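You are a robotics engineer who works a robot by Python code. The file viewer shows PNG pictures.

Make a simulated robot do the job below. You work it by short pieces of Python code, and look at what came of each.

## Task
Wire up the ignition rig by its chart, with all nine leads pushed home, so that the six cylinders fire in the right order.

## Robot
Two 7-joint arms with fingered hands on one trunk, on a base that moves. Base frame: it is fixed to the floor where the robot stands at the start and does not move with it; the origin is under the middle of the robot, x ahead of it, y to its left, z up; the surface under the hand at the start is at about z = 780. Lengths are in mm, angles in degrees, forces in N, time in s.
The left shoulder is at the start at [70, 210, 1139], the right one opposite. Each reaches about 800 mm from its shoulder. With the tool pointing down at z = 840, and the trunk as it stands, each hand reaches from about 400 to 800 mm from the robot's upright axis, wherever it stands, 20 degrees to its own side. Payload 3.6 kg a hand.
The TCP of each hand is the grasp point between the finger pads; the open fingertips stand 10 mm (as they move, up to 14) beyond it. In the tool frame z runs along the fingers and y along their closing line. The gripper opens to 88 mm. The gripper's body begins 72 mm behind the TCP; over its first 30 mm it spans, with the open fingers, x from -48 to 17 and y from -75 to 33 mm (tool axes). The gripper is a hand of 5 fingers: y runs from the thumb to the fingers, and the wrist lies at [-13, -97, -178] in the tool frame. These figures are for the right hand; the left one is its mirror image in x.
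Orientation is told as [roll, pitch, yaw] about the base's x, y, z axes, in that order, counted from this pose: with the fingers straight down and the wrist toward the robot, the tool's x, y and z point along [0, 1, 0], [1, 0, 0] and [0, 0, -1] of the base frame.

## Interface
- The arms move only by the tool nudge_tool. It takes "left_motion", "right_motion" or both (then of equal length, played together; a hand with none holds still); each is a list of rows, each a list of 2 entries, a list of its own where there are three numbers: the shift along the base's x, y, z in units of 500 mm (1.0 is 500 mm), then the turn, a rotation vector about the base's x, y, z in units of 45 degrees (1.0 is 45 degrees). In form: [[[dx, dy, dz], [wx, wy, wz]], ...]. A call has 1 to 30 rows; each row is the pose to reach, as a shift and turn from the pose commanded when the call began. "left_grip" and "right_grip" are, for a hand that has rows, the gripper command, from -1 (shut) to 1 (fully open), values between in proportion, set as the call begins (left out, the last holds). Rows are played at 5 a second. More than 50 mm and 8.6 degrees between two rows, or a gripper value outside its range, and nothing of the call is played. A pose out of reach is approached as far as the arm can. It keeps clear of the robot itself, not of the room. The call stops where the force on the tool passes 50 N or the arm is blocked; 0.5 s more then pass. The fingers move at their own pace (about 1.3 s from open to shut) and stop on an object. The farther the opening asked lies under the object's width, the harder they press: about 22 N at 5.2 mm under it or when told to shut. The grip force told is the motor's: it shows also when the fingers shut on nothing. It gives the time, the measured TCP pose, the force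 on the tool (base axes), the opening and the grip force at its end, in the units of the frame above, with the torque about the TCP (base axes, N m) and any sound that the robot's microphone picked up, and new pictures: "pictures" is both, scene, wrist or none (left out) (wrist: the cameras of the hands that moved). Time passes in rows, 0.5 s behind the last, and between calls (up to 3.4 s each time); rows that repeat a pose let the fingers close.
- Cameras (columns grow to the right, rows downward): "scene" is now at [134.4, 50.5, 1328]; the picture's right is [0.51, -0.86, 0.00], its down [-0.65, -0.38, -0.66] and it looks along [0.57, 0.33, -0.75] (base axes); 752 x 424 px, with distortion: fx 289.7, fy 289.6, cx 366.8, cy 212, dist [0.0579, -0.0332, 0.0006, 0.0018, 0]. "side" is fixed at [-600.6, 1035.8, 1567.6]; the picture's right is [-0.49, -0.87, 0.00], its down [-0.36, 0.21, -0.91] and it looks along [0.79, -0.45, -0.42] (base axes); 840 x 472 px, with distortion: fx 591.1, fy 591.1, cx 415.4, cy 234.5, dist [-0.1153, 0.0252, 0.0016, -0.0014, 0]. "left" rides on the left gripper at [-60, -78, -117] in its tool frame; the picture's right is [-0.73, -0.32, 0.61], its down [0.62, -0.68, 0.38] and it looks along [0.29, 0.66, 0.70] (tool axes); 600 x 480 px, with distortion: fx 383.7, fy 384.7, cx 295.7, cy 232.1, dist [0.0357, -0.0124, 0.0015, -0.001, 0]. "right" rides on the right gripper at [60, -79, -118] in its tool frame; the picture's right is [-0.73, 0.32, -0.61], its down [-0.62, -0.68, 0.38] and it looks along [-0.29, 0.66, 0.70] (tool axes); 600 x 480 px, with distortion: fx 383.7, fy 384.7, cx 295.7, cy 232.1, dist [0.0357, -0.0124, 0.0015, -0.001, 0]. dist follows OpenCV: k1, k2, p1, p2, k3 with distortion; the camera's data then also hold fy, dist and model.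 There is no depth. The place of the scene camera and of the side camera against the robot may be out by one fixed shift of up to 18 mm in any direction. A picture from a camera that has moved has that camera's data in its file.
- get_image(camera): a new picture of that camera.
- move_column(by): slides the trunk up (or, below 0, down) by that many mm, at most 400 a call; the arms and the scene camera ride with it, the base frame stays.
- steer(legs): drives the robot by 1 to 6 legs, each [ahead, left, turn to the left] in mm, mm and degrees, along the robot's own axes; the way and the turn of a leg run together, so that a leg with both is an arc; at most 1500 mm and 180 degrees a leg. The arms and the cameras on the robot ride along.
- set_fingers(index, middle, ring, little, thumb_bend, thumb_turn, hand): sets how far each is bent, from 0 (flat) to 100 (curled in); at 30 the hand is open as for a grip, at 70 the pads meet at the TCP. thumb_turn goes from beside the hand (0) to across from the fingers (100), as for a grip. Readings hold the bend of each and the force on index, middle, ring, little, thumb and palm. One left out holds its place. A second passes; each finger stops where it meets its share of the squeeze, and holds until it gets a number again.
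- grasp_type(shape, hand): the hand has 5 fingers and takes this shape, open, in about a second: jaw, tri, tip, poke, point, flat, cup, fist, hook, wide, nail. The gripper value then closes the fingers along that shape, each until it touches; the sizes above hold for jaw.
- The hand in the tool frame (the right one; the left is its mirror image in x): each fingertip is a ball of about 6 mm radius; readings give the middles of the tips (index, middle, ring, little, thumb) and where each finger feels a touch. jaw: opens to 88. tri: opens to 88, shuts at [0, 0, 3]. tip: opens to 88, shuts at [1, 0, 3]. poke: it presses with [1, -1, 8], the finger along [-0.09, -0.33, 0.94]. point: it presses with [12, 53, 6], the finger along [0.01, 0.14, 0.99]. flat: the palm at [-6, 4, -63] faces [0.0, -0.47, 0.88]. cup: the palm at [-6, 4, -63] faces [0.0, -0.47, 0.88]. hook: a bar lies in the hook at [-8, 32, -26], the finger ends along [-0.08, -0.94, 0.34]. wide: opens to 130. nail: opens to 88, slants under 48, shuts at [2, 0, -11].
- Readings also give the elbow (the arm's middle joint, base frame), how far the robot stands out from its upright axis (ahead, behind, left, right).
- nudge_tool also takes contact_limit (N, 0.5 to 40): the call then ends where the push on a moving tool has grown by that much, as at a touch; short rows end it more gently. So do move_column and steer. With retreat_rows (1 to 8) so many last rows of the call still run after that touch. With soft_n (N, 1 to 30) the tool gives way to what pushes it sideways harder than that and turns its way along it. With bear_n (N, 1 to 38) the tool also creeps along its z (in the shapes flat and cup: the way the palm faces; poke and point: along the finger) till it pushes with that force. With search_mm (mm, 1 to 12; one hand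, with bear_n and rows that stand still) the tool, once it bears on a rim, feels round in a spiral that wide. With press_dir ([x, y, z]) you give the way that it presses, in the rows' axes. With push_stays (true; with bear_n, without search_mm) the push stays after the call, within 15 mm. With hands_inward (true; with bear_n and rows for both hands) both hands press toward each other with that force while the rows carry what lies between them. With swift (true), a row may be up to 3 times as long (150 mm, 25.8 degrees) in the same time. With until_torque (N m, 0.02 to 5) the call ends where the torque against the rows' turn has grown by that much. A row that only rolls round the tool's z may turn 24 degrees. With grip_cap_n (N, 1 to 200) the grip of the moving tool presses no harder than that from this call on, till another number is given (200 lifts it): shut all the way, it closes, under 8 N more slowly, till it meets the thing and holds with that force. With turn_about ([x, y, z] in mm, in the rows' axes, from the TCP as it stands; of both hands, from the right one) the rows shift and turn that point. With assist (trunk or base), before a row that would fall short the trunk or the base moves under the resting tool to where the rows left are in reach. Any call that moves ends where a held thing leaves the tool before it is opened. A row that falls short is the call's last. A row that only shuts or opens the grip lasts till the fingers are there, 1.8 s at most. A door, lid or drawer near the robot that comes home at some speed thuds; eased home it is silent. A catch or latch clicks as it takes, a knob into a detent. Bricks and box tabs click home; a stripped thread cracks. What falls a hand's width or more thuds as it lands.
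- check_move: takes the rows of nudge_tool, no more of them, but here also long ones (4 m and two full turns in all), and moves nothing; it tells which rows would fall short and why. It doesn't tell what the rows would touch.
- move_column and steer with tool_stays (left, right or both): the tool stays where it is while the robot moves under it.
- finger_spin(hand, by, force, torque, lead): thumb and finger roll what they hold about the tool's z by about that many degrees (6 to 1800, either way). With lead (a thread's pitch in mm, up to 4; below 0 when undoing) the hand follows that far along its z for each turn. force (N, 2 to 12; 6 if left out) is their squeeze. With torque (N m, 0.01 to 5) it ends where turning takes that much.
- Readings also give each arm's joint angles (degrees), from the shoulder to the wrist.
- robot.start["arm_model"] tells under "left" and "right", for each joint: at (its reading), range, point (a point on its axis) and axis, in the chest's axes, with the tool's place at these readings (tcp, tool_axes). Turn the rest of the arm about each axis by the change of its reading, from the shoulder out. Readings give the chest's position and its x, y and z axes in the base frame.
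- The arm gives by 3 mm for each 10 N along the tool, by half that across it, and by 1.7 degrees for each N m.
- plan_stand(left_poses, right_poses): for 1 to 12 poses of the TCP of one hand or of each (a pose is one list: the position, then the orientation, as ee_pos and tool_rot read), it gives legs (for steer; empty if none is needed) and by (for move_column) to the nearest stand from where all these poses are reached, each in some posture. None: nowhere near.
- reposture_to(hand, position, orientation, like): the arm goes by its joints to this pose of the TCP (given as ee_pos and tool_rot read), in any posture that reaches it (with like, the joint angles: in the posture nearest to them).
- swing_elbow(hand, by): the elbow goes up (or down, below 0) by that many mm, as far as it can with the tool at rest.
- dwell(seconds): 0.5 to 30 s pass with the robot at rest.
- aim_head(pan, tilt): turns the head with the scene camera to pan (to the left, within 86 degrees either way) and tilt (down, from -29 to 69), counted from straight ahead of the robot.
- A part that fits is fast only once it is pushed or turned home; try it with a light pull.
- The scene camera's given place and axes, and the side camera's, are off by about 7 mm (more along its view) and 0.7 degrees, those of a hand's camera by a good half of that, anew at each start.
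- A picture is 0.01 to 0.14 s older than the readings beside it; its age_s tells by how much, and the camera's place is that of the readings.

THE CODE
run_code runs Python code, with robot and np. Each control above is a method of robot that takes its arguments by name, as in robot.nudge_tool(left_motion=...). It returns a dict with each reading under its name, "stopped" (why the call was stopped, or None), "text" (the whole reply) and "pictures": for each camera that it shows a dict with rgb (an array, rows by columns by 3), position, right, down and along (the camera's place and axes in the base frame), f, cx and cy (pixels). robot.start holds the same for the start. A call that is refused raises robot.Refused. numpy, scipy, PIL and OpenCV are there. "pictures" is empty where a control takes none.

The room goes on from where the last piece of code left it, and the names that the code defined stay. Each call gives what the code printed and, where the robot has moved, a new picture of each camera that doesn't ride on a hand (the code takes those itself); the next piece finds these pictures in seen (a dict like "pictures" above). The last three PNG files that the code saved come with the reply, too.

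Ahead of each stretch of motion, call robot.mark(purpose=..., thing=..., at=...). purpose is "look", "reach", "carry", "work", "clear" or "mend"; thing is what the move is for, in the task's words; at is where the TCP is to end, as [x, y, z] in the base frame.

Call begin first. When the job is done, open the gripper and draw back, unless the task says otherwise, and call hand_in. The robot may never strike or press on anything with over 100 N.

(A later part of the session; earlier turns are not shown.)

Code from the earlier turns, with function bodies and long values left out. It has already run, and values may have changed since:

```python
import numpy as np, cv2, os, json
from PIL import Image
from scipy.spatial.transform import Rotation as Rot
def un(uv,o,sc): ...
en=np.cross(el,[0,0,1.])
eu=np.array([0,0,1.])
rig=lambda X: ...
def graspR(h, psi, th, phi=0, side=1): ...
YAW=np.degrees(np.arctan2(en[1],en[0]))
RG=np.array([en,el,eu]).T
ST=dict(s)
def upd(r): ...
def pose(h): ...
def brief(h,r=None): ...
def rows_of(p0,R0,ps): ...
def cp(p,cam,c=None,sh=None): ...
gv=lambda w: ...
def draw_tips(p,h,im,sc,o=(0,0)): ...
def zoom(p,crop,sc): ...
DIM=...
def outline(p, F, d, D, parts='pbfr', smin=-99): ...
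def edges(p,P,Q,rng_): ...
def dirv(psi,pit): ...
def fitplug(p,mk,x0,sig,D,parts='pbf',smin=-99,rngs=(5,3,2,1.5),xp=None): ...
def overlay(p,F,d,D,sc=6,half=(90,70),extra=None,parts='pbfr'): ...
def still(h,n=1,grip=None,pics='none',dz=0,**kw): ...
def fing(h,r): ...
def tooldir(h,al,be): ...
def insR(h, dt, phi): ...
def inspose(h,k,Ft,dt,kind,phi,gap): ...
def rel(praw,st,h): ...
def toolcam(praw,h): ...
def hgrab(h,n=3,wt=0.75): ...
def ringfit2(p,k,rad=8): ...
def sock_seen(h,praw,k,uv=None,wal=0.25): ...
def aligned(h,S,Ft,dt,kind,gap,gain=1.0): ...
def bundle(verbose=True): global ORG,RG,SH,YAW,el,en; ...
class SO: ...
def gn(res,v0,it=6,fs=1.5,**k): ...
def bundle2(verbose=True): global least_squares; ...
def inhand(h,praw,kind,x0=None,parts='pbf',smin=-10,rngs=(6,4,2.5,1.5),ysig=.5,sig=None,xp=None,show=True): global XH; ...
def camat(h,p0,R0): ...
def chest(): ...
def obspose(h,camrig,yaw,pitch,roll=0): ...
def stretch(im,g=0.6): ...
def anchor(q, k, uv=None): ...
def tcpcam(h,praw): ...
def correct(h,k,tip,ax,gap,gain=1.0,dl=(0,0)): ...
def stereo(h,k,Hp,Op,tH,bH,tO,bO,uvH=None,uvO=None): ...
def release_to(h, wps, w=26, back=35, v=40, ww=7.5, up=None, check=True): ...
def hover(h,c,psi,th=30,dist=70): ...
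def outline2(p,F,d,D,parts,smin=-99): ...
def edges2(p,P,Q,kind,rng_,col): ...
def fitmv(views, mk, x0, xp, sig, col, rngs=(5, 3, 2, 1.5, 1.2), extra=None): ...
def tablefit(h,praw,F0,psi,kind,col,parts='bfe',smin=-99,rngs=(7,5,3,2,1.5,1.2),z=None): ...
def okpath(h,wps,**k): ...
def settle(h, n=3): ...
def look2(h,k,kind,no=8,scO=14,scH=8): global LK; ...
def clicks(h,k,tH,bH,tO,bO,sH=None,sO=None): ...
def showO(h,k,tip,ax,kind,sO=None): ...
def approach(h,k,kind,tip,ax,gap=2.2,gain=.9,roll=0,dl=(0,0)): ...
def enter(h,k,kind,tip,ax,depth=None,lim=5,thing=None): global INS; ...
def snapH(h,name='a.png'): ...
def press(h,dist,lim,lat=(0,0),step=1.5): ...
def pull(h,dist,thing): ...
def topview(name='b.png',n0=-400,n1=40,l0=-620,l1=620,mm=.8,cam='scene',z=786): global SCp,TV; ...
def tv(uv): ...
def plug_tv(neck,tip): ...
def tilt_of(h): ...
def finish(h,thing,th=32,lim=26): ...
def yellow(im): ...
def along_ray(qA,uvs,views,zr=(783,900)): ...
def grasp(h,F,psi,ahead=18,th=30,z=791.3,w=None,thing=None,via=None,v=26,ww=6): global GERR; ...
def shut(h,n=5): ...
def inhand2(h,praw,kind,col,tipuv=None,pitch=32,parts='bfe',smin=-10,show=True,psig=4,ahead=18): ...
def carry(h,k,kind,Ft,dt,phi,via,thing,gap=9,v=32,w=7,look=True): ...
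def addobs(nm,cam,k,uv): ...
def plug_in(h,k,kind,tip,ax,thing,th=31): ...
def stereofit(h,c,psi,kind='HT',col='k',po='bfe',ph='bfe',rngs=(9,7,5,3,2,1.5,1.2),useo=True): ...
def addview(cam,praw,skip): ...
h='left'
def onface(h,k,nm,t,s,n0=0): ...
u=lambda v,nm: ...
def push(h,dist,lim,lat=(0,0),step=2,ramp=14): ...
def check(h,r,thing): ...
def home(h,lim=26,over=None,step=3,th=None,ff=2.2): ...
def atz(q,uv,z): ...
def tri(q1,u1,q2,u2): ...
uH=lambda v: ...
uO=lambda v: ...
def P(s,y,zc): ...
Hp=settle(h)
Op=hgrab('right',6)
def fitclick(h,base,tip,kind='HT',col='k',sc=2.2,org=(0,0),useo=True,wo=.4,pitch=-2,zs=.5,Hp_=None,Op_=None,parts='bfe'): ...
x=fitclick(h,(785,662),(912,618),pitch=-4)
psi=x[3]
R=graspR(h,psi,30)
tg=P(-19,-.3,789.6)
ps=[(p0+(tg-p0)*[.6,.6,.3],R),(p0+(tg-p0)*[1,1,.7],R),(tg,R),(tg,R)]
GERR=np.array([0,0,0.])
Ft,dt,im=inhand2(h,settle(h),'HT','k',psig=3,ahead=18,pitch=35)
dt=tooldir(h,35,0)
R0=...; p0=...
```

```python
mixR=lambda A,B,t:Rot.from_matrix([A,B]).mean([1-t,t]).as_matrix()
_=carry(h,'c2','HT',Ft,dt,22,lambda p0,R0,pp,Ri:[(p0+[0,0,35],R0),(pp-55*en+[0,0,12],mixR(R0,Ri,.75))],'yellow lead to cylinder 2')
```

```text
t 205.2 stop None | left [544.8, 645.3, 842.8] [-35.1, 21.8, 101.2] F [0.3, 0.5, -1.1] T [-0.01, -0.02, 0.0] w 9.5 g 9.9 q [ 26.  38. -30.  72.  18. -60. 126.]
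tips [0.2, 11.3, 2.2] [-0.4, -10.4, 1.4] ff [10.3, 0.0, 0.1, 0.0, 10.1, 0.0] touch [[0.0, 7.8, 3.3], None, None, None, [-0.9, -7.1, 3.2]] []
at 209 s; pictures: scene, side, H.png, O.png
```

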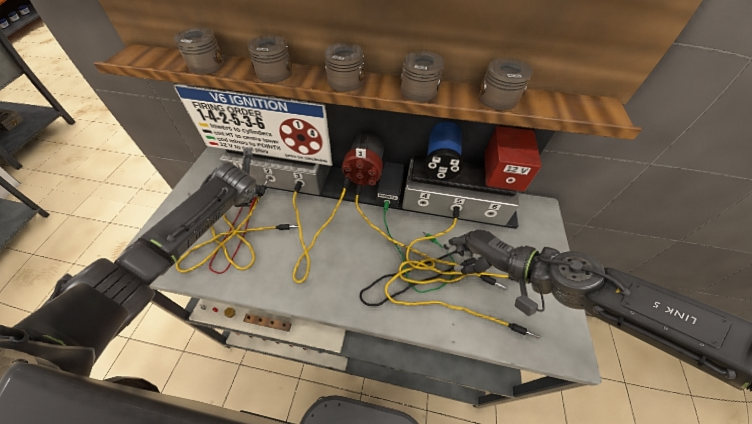

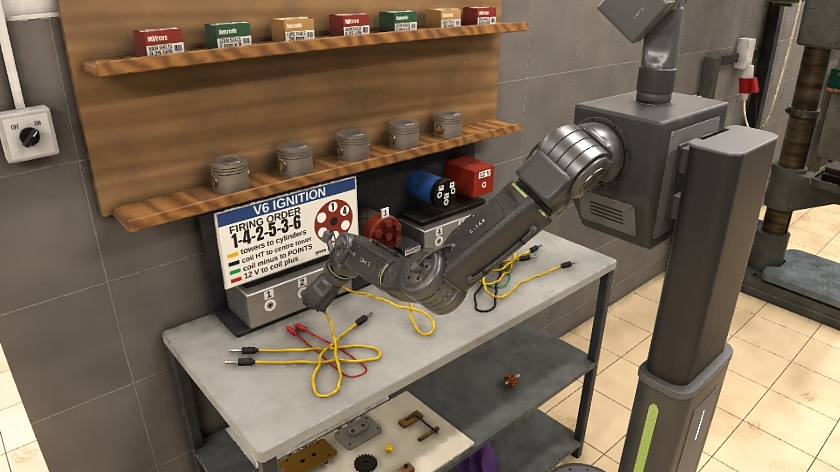

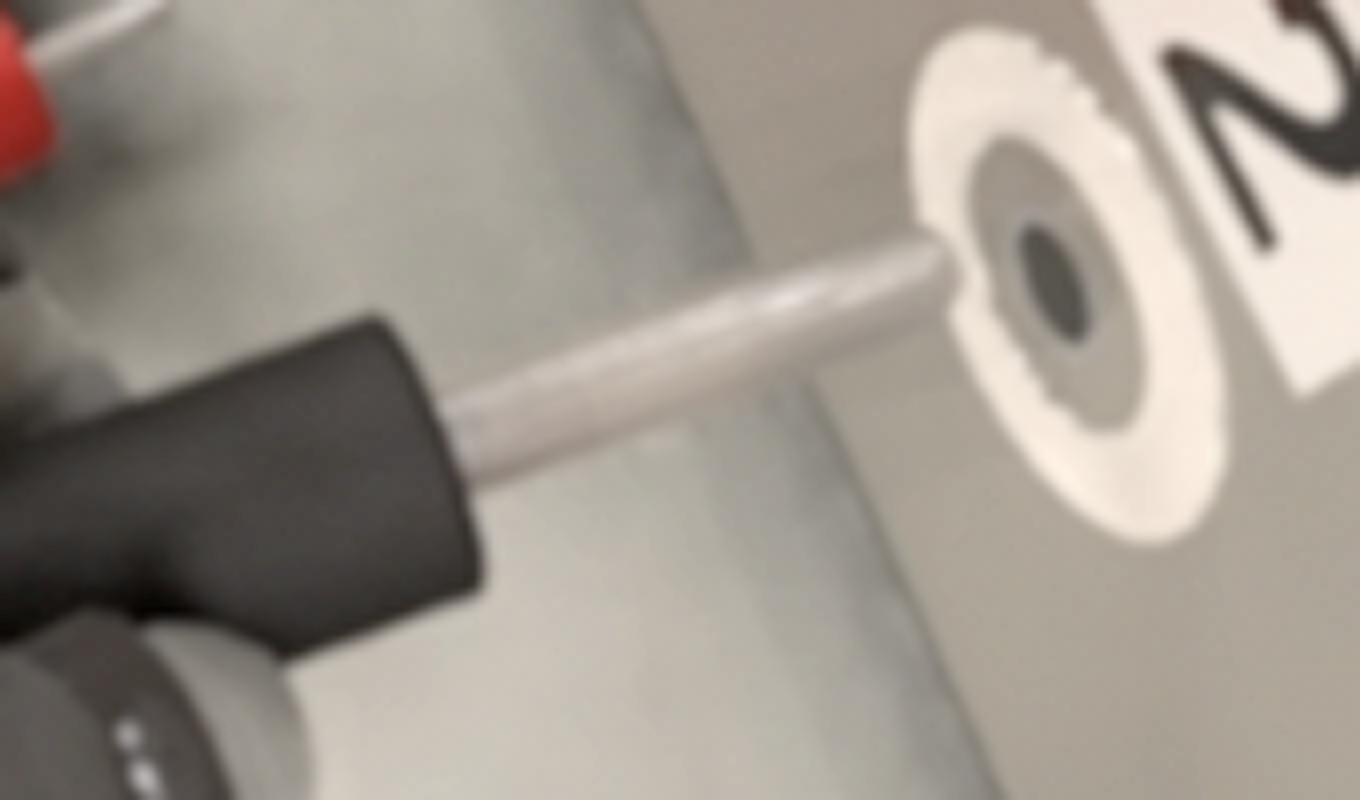

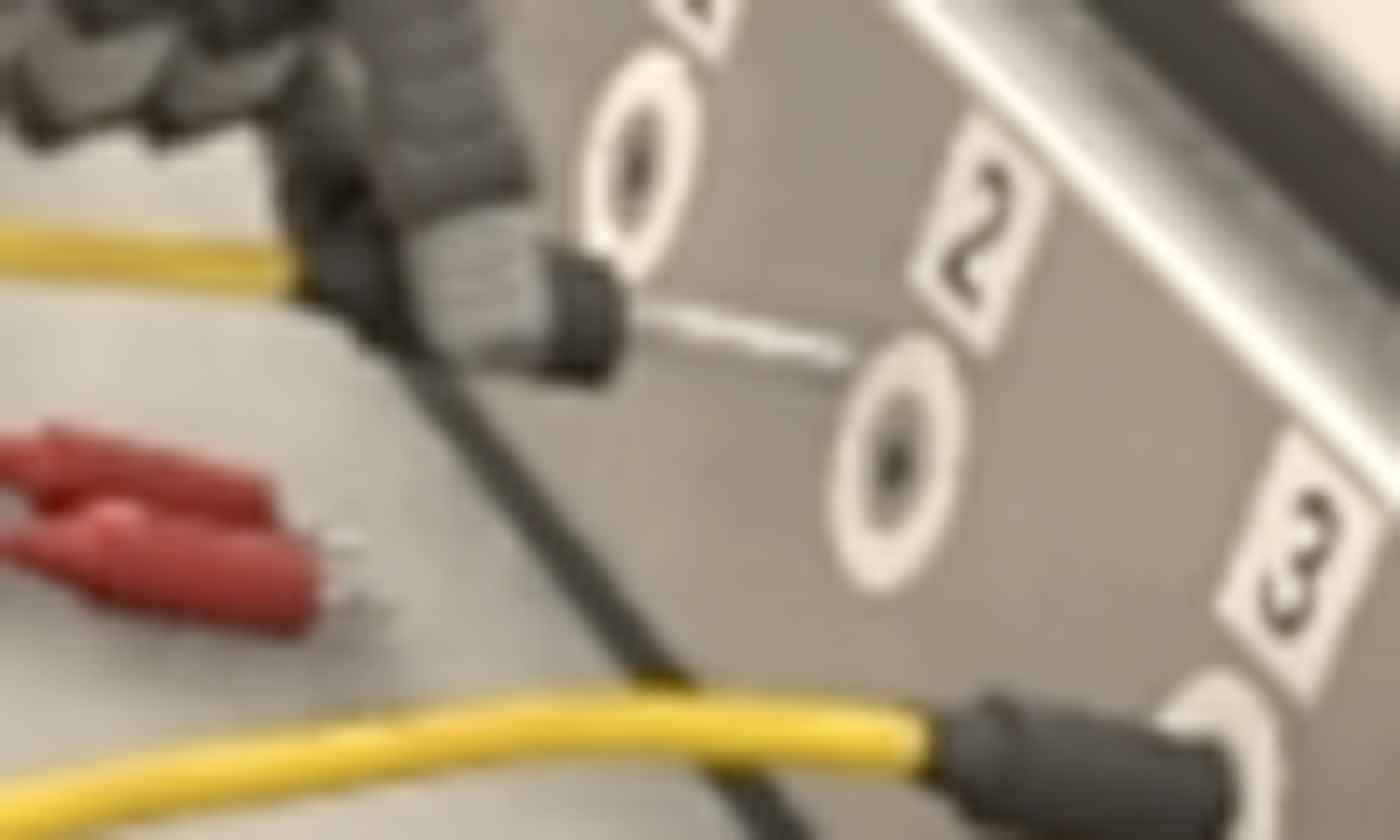

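```python
tip,ax=clicks(h,'c2',(962,265),(465,445),(852,365),(300,270),sH=(1055,283),sO=(896,465))
```

```text
anchor shifts [-0.7  0.3 -0.3] [-1.4  0.1 -2.1] | tip-socket [-9.   1.   9.9] axis l,z [-0.4  6.6] obs px resid [0.1 0. ]
tool tip [-43.8  -2.6  24.7] pitch 28.9 yaw -2.5
at 209 s; pictures: none, as the robot has not moved
```

```python
robot.mark(purpose='carry',thing='yellow lead to cylinder 2',at=(pose(h)[0]+6*en-7*eu).tolist())
_=approach(h,'c2','HT',tip,ax,gap=3.2,gain=0.55)
```

```text
t 210.1 stop None | left [549.2, 645.5, 835.7] [-31.2, 21.9, 102.9] F [0.5, 0.0, -0.3] T [-0.02, -0.02, 0.0] w 10.5 g 9.3 q [ 30.  36. -30.  67.  20. -62. 123.]
tips [0.2, 11.3, 2.2] [0.3, -11.3, 2.4] ff [9.6, 0.0, 0.1, 0.1, 9.5, 0.0] touch [[-0.4, 7.1, 2.3], None, None, None, [-0.8, -6.4, 3.6]] []
tracking [-1.2  0.5 -0.3]
at 210 s; pictures: scene, side, H.png, O.png
```

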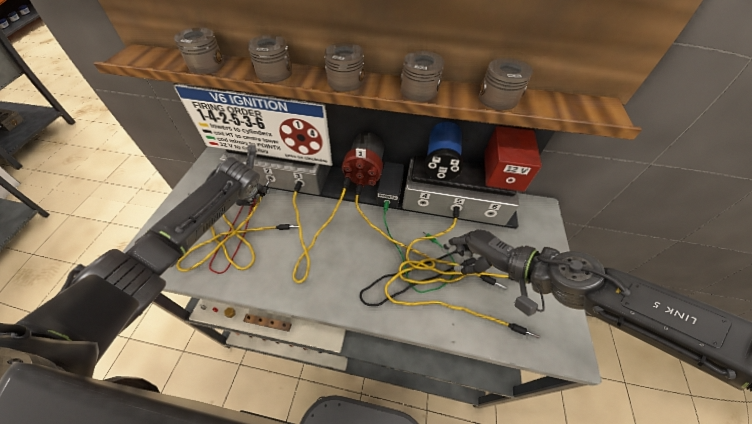

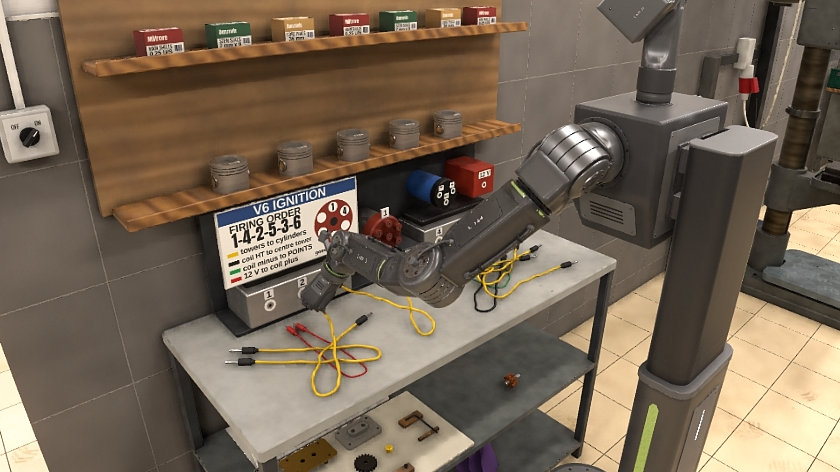

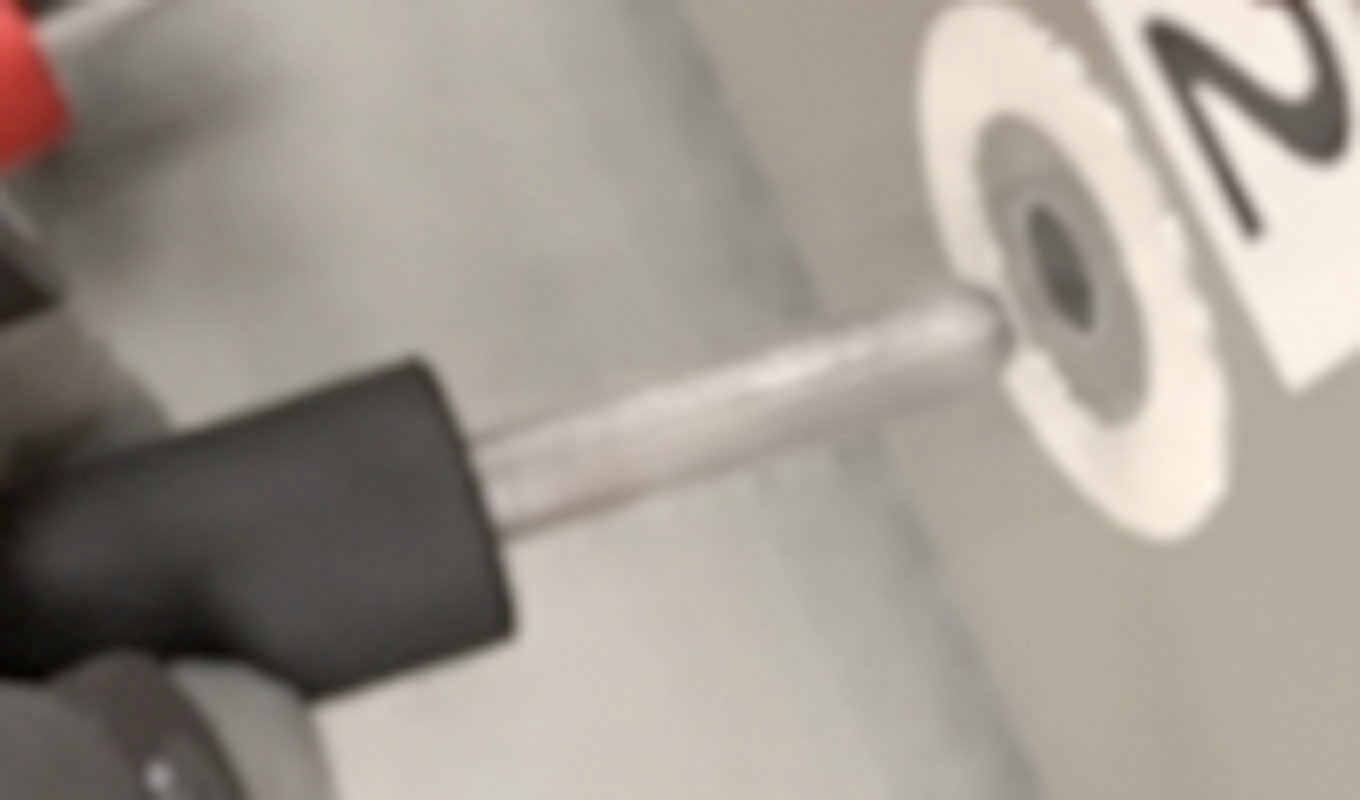

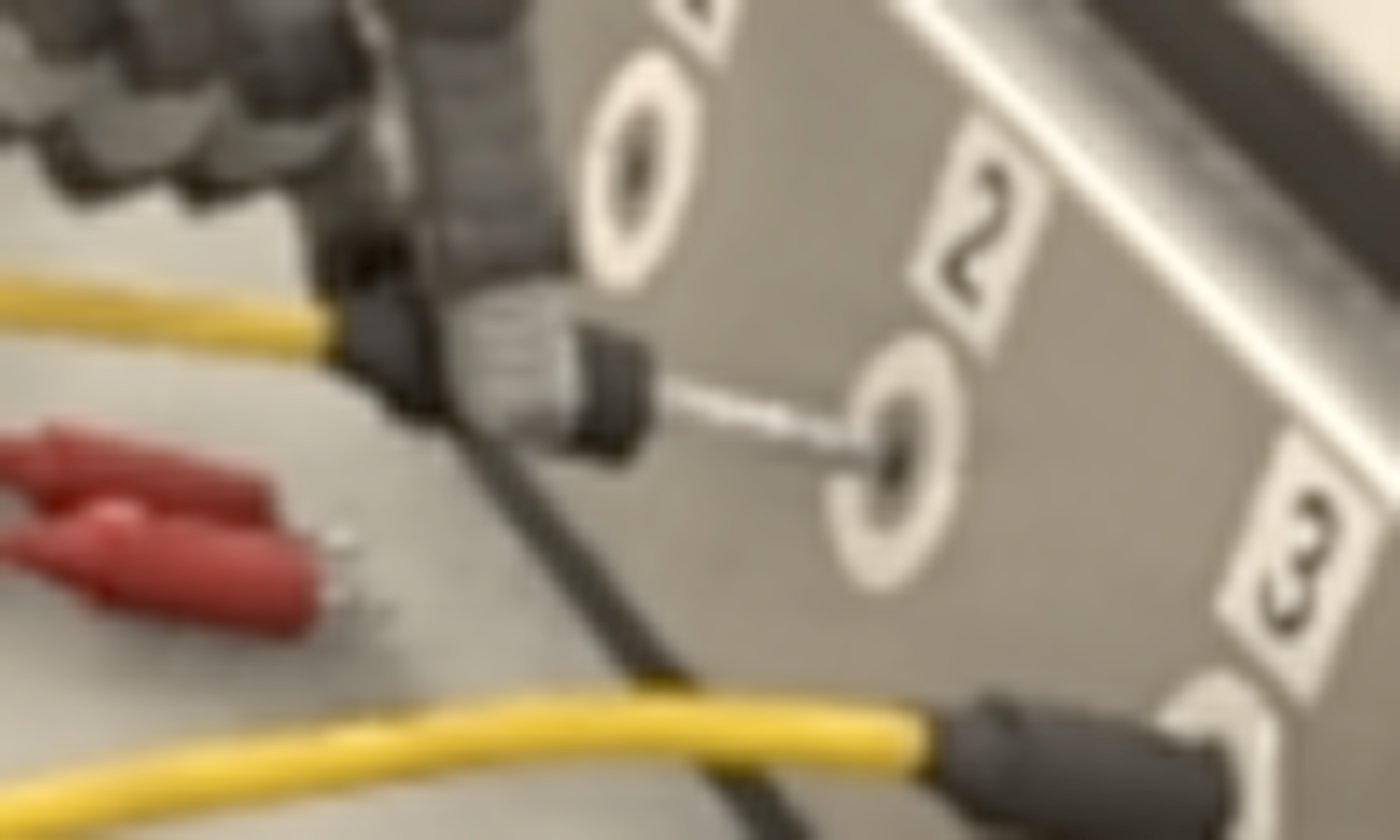

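```python
tip,ax=clicks(h,'c2',(1012,320),(495,488),(875,452),(335,338),sH=(1060,268),sO=(896,465))
```

```text
anchor shifts [ 0.3 -0.3  0.1] [-1.4  0.1 -2.1] | tip-socket [-4.1 -1.9  1.4] axis l,z [-2.3  4.6] obs px resid [0. 0.]
tool tip [-43.4  -4.9  23.8] pitch 28.3 yaw -5.1
at 210 s; pictures: none, as the robot has not moved
```

```python
r=plug_in(h,'c2','HT',tip,ax,'yellow lead into cylinder 2')
```

```text
t 212.9 stop stopped in row 10 (left hand): the force on the tool changed by as much as was asked; the commanded pose now lies on the row's line, as far along as the tool got | left [564.8, 648.7, 837.8] [-31.1, 21.9, 103.0] F [-3.0, 0.0, 0.7] T [0.02, 0.03, 0.02] w 8.6 g 22.0 q [ 33.  34. -31.  61.  19. -61. 121.]
tips [0.2, 11.3, 2.2] [-1.0, -9.5, 1.6] ff [20.3, 0.0, 0.0, 0.0, 20.0, 0.0] touch [[0.1, 7.9, 2.8], None, None, None, [-1.0, -6.8, 2.4]] []
depth 11.8 to home [18.   0.2 -0. ] F rig [-2.9  0.6  0.7]
t 216.0 stop stopped in row 13 (left hand): the force on the tool changed by as much as was asked; the commanded pose now lies on the row's line, as far along as the tool got | left [581.2, 651.6, 838.9] [-30.4, 21.5, 103.9] F [-14.0, -3.3, 7.3] T [-0.04, 0.11, 0.13] w 8.4 g 22.1 q [ 38.  30. -31.  52.  19. -59. 118.]
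tips [-0.3, 10.3, 2.8] [10.7, -9.7, 1.8] ff [20.9, 0.0, 0.0, 0.0, 23.1, 0.0] touch [[0.5, 7.7, 4.3], None, None, None, [9.2, -6.0, -0.1]] []
to home [ 1.4  0.6 -1.1] F rig [-14.4  -0.4   7.3] tilt 31 HEARD None
at 216 s; pictures: scene, side, a.png
```

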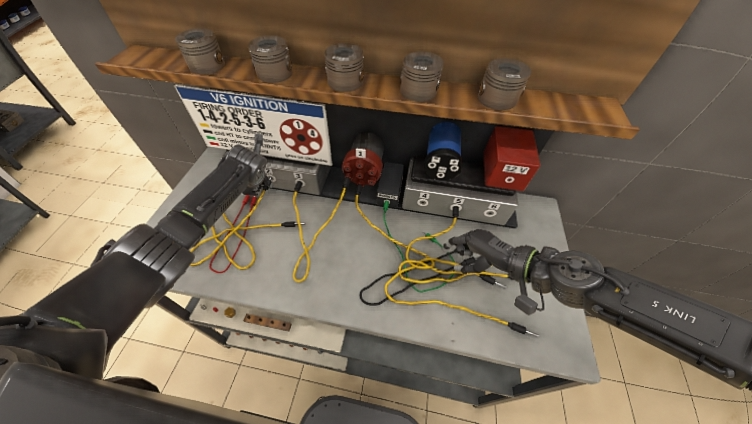

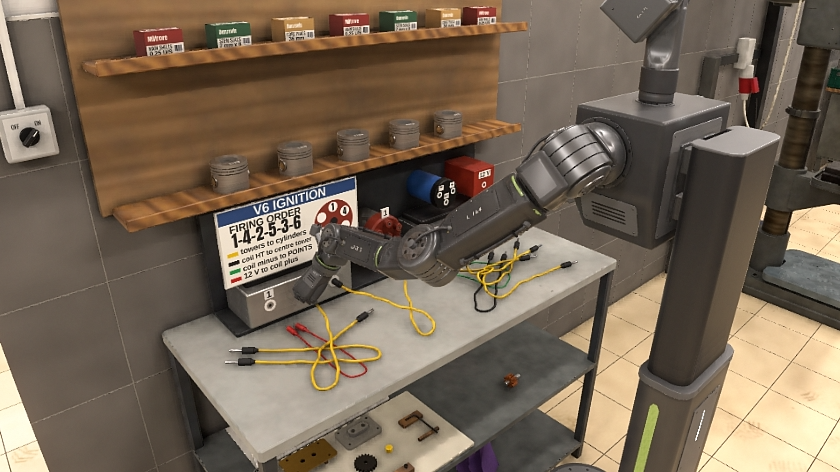

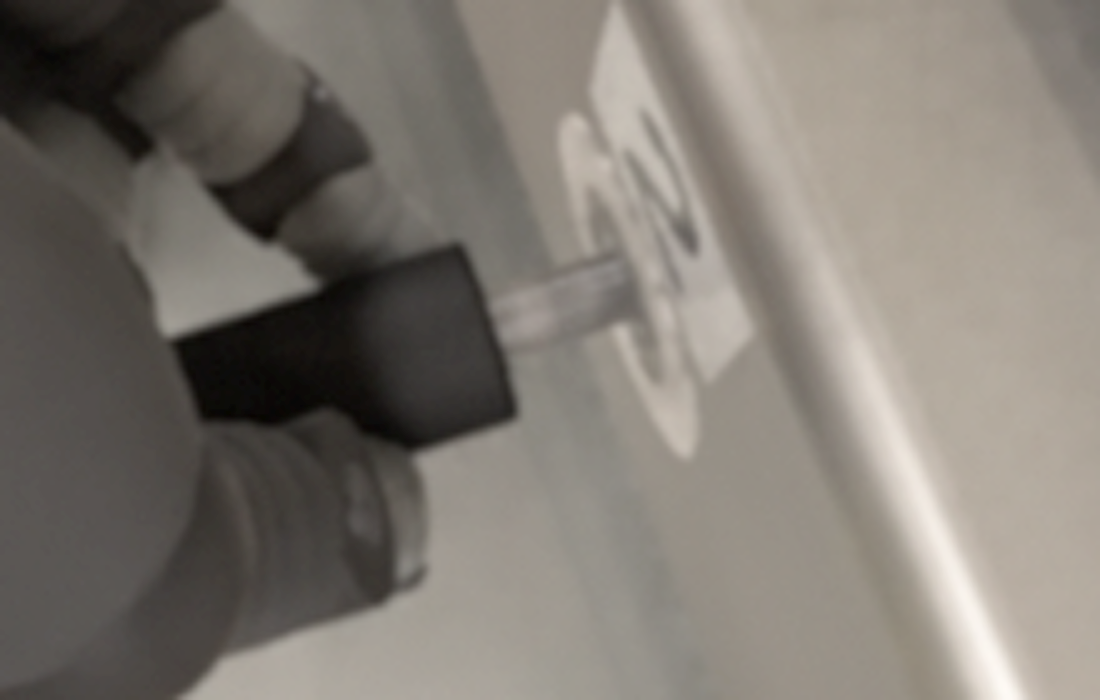

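```python
p0,R0=pose(h); INS['home']=p0+13*en
robot.mark(purpose='work',thing='yellow lead into cylinder 2',at=INS['home'].tolist())
ps=[(p0+1.6*eu,R0),(p0+3*eu+.5*en,R0)]+[(p0+3.2*eu+t*en,R0) for t in np.arange(2,20.1,2)]
r=upd(robot.nudge_tool(left_motion=rows_of(p0,R0,ps),contact_limit=16)); brief(h); fing(h,r)
print('to home',RG.T@(INS['home']-pose(h)[0]),'F rig',RG.T@ST[h+'_wrist_force'],'HEARD',r.get('heard'))
r=check(h,r,'yellow lead at cylinder 2')
```

```text
t 218.6 stop stopped in row 11 (left hand): the force on the tool changed by as much as was asked; the commanded pose now lies on the row's line, as far along as the tool got | left [587.5, 654.9, 840.0] [-29.7, 21.2, 104.3] F [-11.3, -3.3, 4.8] T [-0.04, 0.12, 0.17] w 7.0 g 22.4 q [ 40.  29. -31.  49.  18. -59. 117.]
tips [-0.9, 8.6, 2.7] [11.8, -9.3, 0.5] ff [21.5, 0.0, 0.1, 0.0, 23.1, 0.1] touch [[0.6, 7.1, 4.6], None, None, None, [11.8, -6.9, -0.1]] []
to home [ 6.2 -2.  -1.1] F rig [-11.7  -1.    4.8] HEARD None
at 219 s; pictures: scene, side, a.png
```

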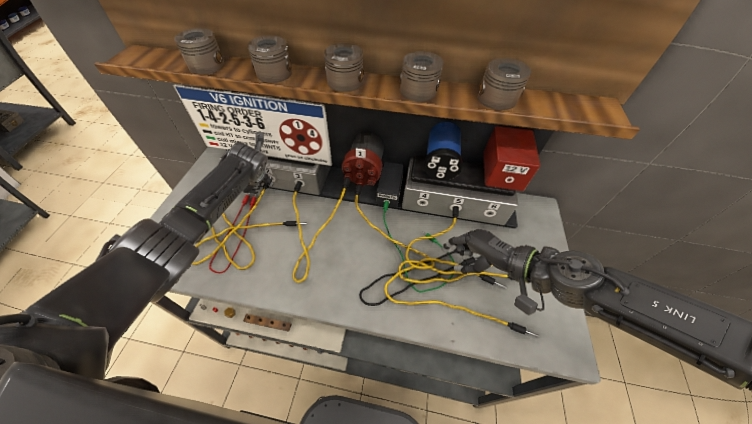

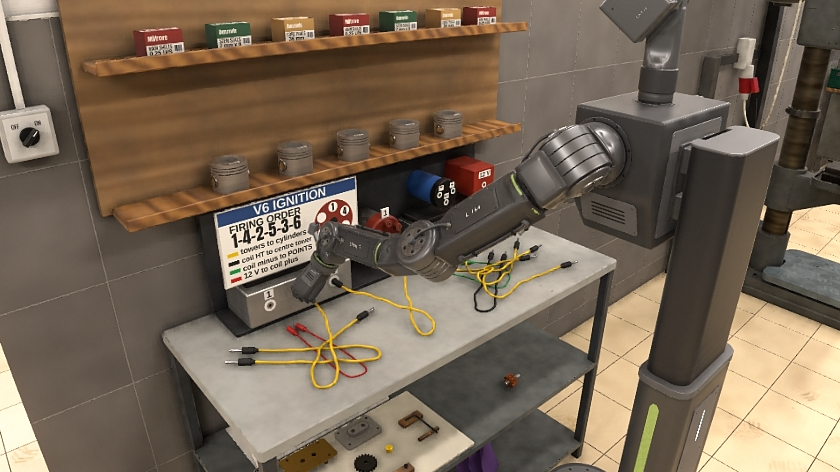

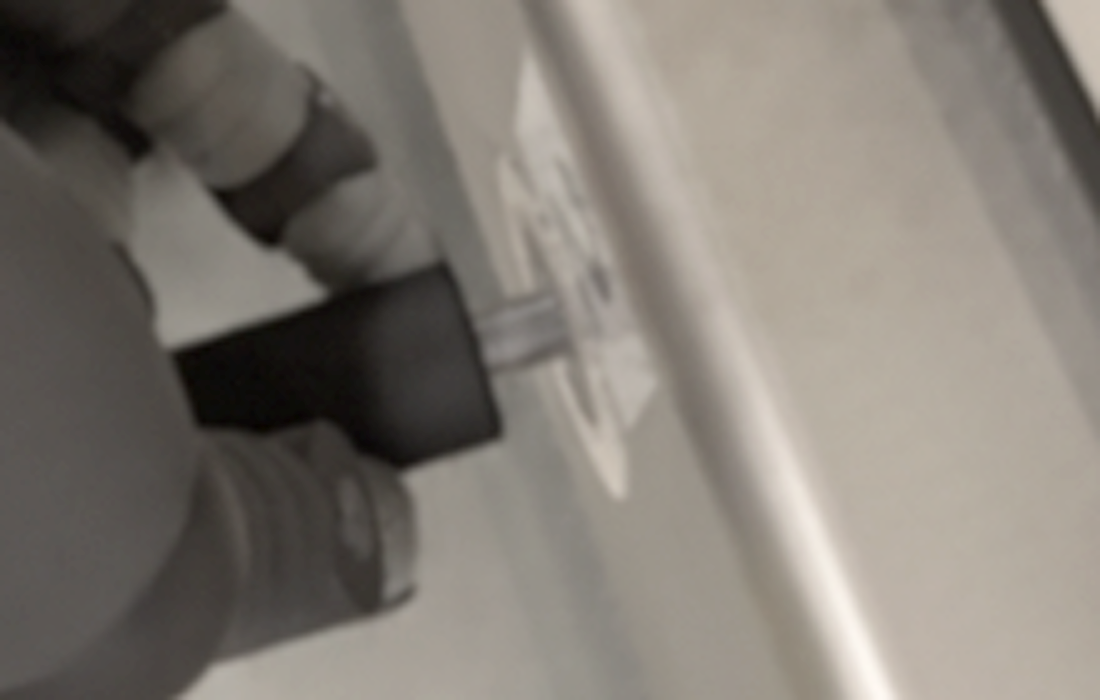

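```python
p0,R0=pose(h)
robot.mark(purpose='mend',thing='new grip on the yellow lead at cylinder 2',at=(p0-12*en).tolist())
ps=[(p0-5*en,R0),(p0-11*en-.7*eu,R0),(p0-15*en-1.5*eu,R0),(p0-16*en-1.5*eu,R0)]
r=upd(robot.nudge_tool(left_motion=rows_of(p0,R0,ps),left_grip=gv(24))); brief(h); fing(h,r); print(RG.T@(pose(h)[0]-p0))
_=look2(h,'c2','HT')
```

```text
t 220.0 stop None | left [575.0, 653.4, 835.6] [-30.2, 21.3, 103.9] F [-0.2, 0.8, 0.1] T [-0.01, -0.02, 0.05] w 24.6 g 0.0 q [ 36.  31. -30.  56.  18. -61. 119.]
tips [0.0, 17.8, 1.6] [0.7, -19.3, 1.7] ff [0.1, 0.0, 0.0, 0.1, 0.0, 0.0] touch None []
[-12.5   1.   -4.4]
at 220 s; pictures: scene, side, H.png, O.png
```

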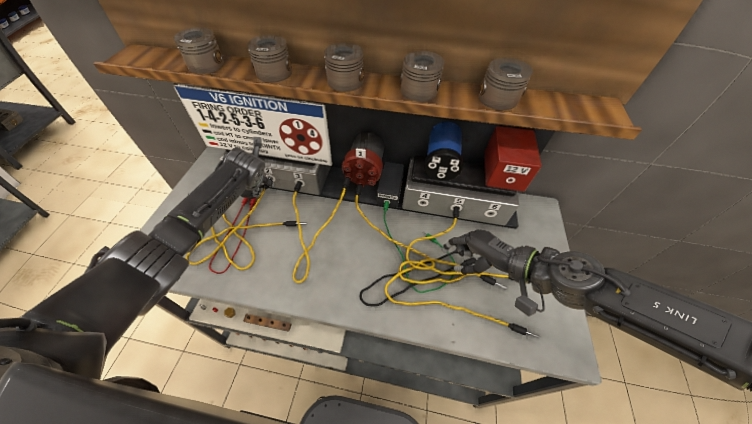

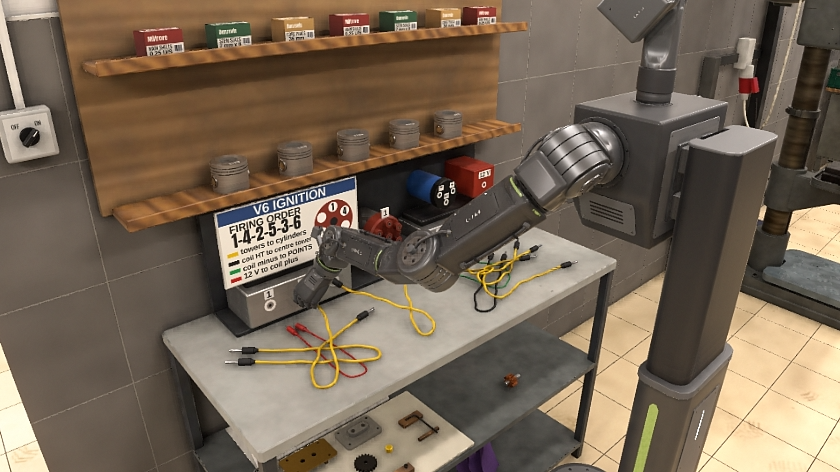

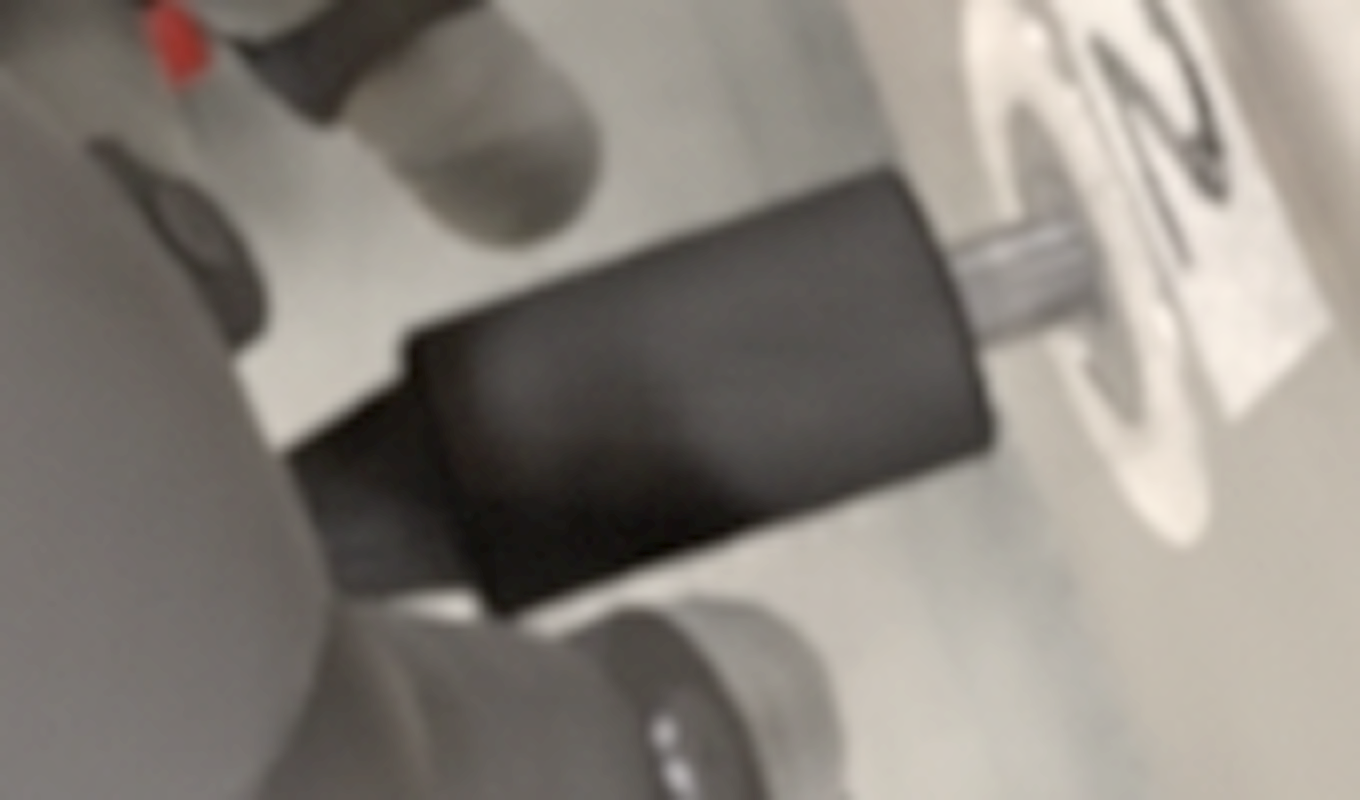

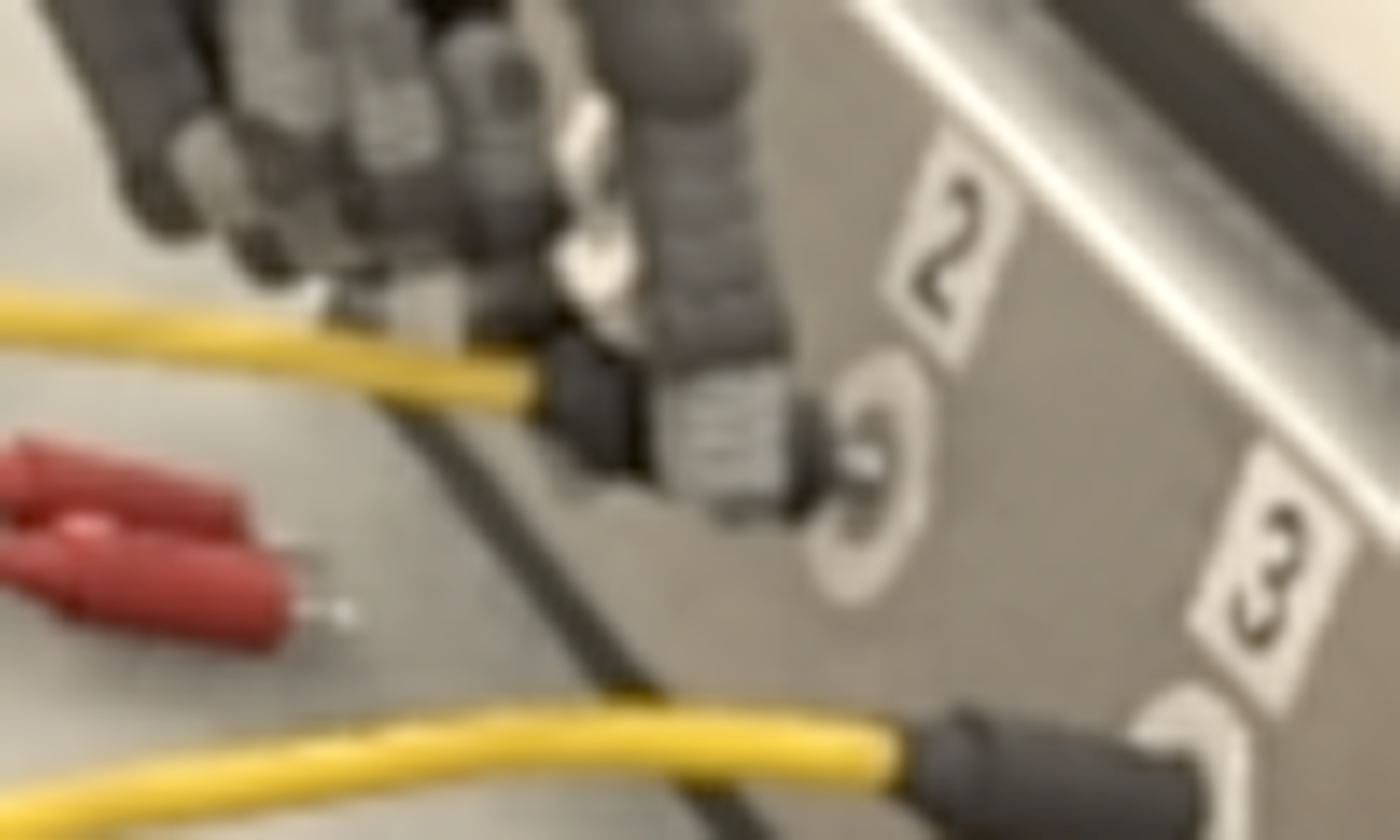

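```python
r=still(h,4,grip=-1); fing(h,r); print('F rig',RG.T@ST[h+'_wrist_force'])
INS['home']=pose(h)[0]+8*en
robot.mark(purpose='work',thing='yellow lead into cylinder 2',at=INS['home'].tolist())
def spush(h,dist,lim,soft=2,step=2):
    p0,R0=pose(h); ps=[(p0+t*en,R0) for t in np.arange(step,dist+.1,step)]
    r=upd(robot.nudge_tool(**{h+'_motion':rows_of(p0,R0,ps)},contact_limit=lim,soft_n=soft)); brief(h); fing(h,r)
    print('to home',RG.T@(INS['home']-pose(h)[0]),'F rig',RG.T@ST[h+'_wrist_force'],'turned',RG.T@Rot.from_matrix(pose(h)[1]@R0.T).as_rotvec()*57.3,'HEARD',r.get('heard')); return r
r=spush(h,20,26); print(r['text'][:600])
r=check(h,r,'yellow lead at cylinder 2')
```

```text
t 222.3 stop None | left [575.6, 652.6, 835.9] [-30.1, 21.4, 103.9] F [-0.9, -1.3, 0.1] T [-0.06, 0.03, 0.04] w 8.9 g 17.2 q [ 36.  31. -30.  55.  18. -61. 119.]
tips [-1.0, 7.0, 3.3] [0.2, -13.8, 2.2] ff [13.5, 0.0, 0.0, 0.0, 14.0, 0.0] touch [[-2.4, 3.7, 2.2], None, None, None, [-0.2, -8.9, 1.3]] []
F rig [-1.1 -1.1  0.1]
t 224.7 stop None | left [588.6, 654.2, 835.5] [-29.4, 21.3, 103.0] F [-17.3, -5.3, 0.0] T [-0.04, 0.03, 0.1] w 7.5 g 22.7 q [ 41.  28. -31.  47.  19. -58. 115.]
tips [-1.0, 7.0, 3.3] [4.5, -10.7, 0.9] ff [20.0, 0.1, 0.0, 0.0, 19.1, 0.0] touch [[-0.8, 4.0, 2.0], None, None, None, [3.7, -9.6, -2.3]] [('heard', 'snap')]
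to home [-5.1  1.   0.4] F rig [-18.   -1.7   0. ] turned [ 0.1  0.7 -1.2] HEARD snap
time_s: 224.7
left_ee_pos: [588.6, 654.2, 835.5]
left_tool_rot: [-29.4, 21.3, 103.0]
left_wrist_force: [-17.3, -5.3, 0.0]
left_wrist_torque: [-0.04, 0.03, 0.1]
left_gripper_width: 7.5
left_gripper_force: 22.7
left_shape: tip
left_bend: [70.0, 100.0, 100.0, 100.0, 63.0, 100.0]
left_finger forces: [20.0, 0.1, 0.0, 0.0, 19.1, 0.0]
left_fingertips: [[-1.0, 7.0, 3.3], [7.2, -2.8, -49.0], [20.2, -4.1, -55.1], [30.6, -3.3, -59.2], [4.5, -10.7, 0.9]]
left_touch: [[-0.8, 4.0, 2.0], -, -, -, [3.7, -9.6, -2.3]]
left_joint angles: [40.7, 28.1, -30.8, 46.8, 18.6, -57.7, 114.6]
left_elbow: [228.8, 523.0, 10
t 225.9 stop None | left [585.9, 651.1, 834.9] [-29.9, 21.3, 102.5] F [-0.3, 1.9, -0.1] T [-0.03, 0.01, 0.06] w 7.4 g 22.0 q [ 38.  30. -30.  52.  18. -59. 116.]
tips [-1.0, 7.0, 3.3] [2.0, -10.4, 1.0] ff [21.3, 0.0, 0.1, 0.0, 17.9, 0.0] touch [[-2.0, 4.7, 2.6], None, None, None, [2.2, -8.2, 0.0]] []
moved [-3.3 -2.5 -0.6] F rig [ 0.1  1.9 -0.1]
at 226 s; pictures: scene, side, a.png
```

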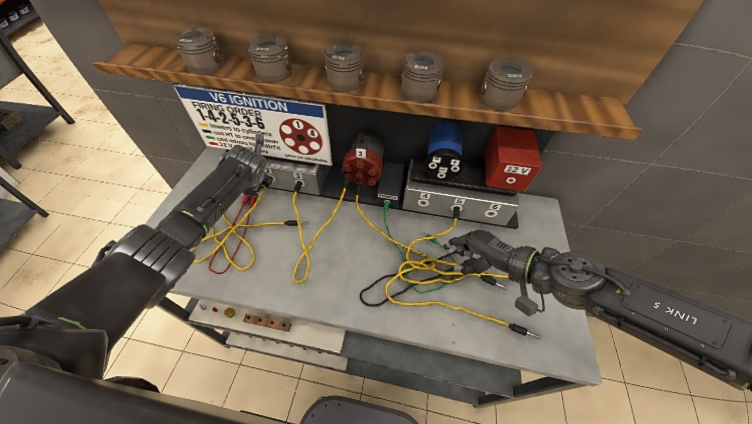

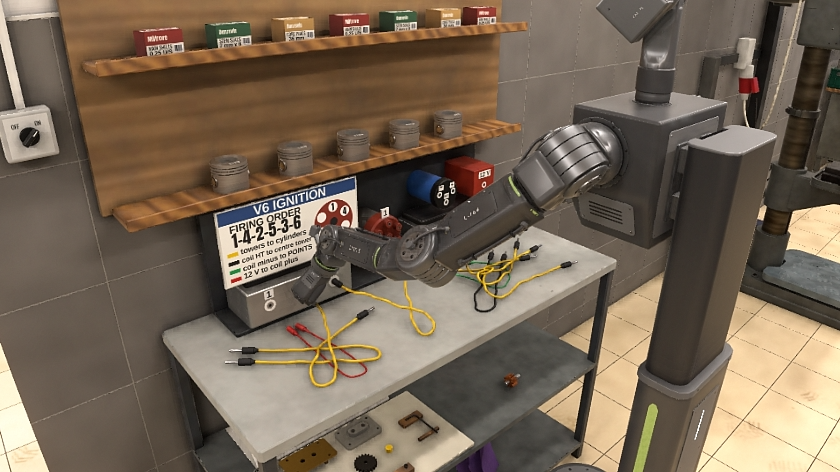

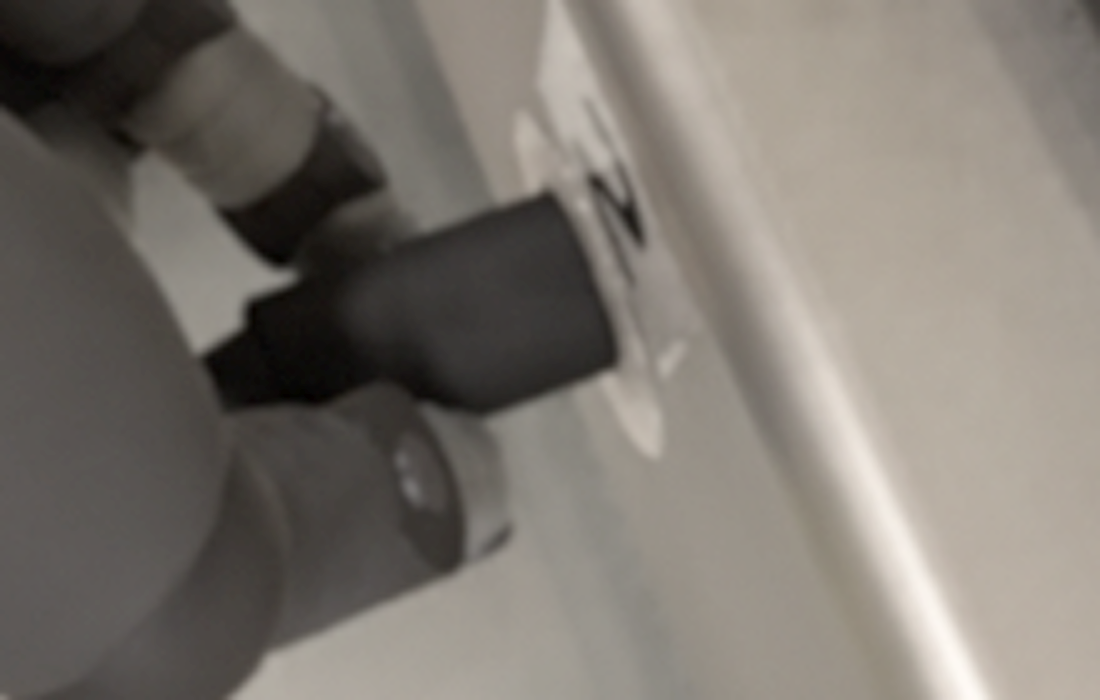

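```python
p0,R0=pose(h); ps=[(p0-2*en,R0),(p0-4*en,R0),(p0-4*en,R0),(p0-4*en,R0)]
r=upd(robot.nudge_tool(left_motion=rows_of(p0,R0,ps))); brief(h); print('F rig',RG.T@ST[h+'_wrist_force'],RG.T@(pose(h)[0]-p0),r.get('heard'))
snapH(h)
topview('b.png',-360,40,40,540,.4)
```

```text
t 226.8 stop None | left [584.0, 652.3, 833.7] [-30.0, 21.5, 102.3] F [9.6, 3.7, -0.1] T [-0.05, 0.01, 0.09] w 7.2 g 22.2 q [ 37.  30. -30.  53.  18. -59. 116.]
F rig [10.1  1.7 -0.1] [-1.6  1.6 -1.2] None
at 227 s; pictures: scene, side, a.png, b.png
```

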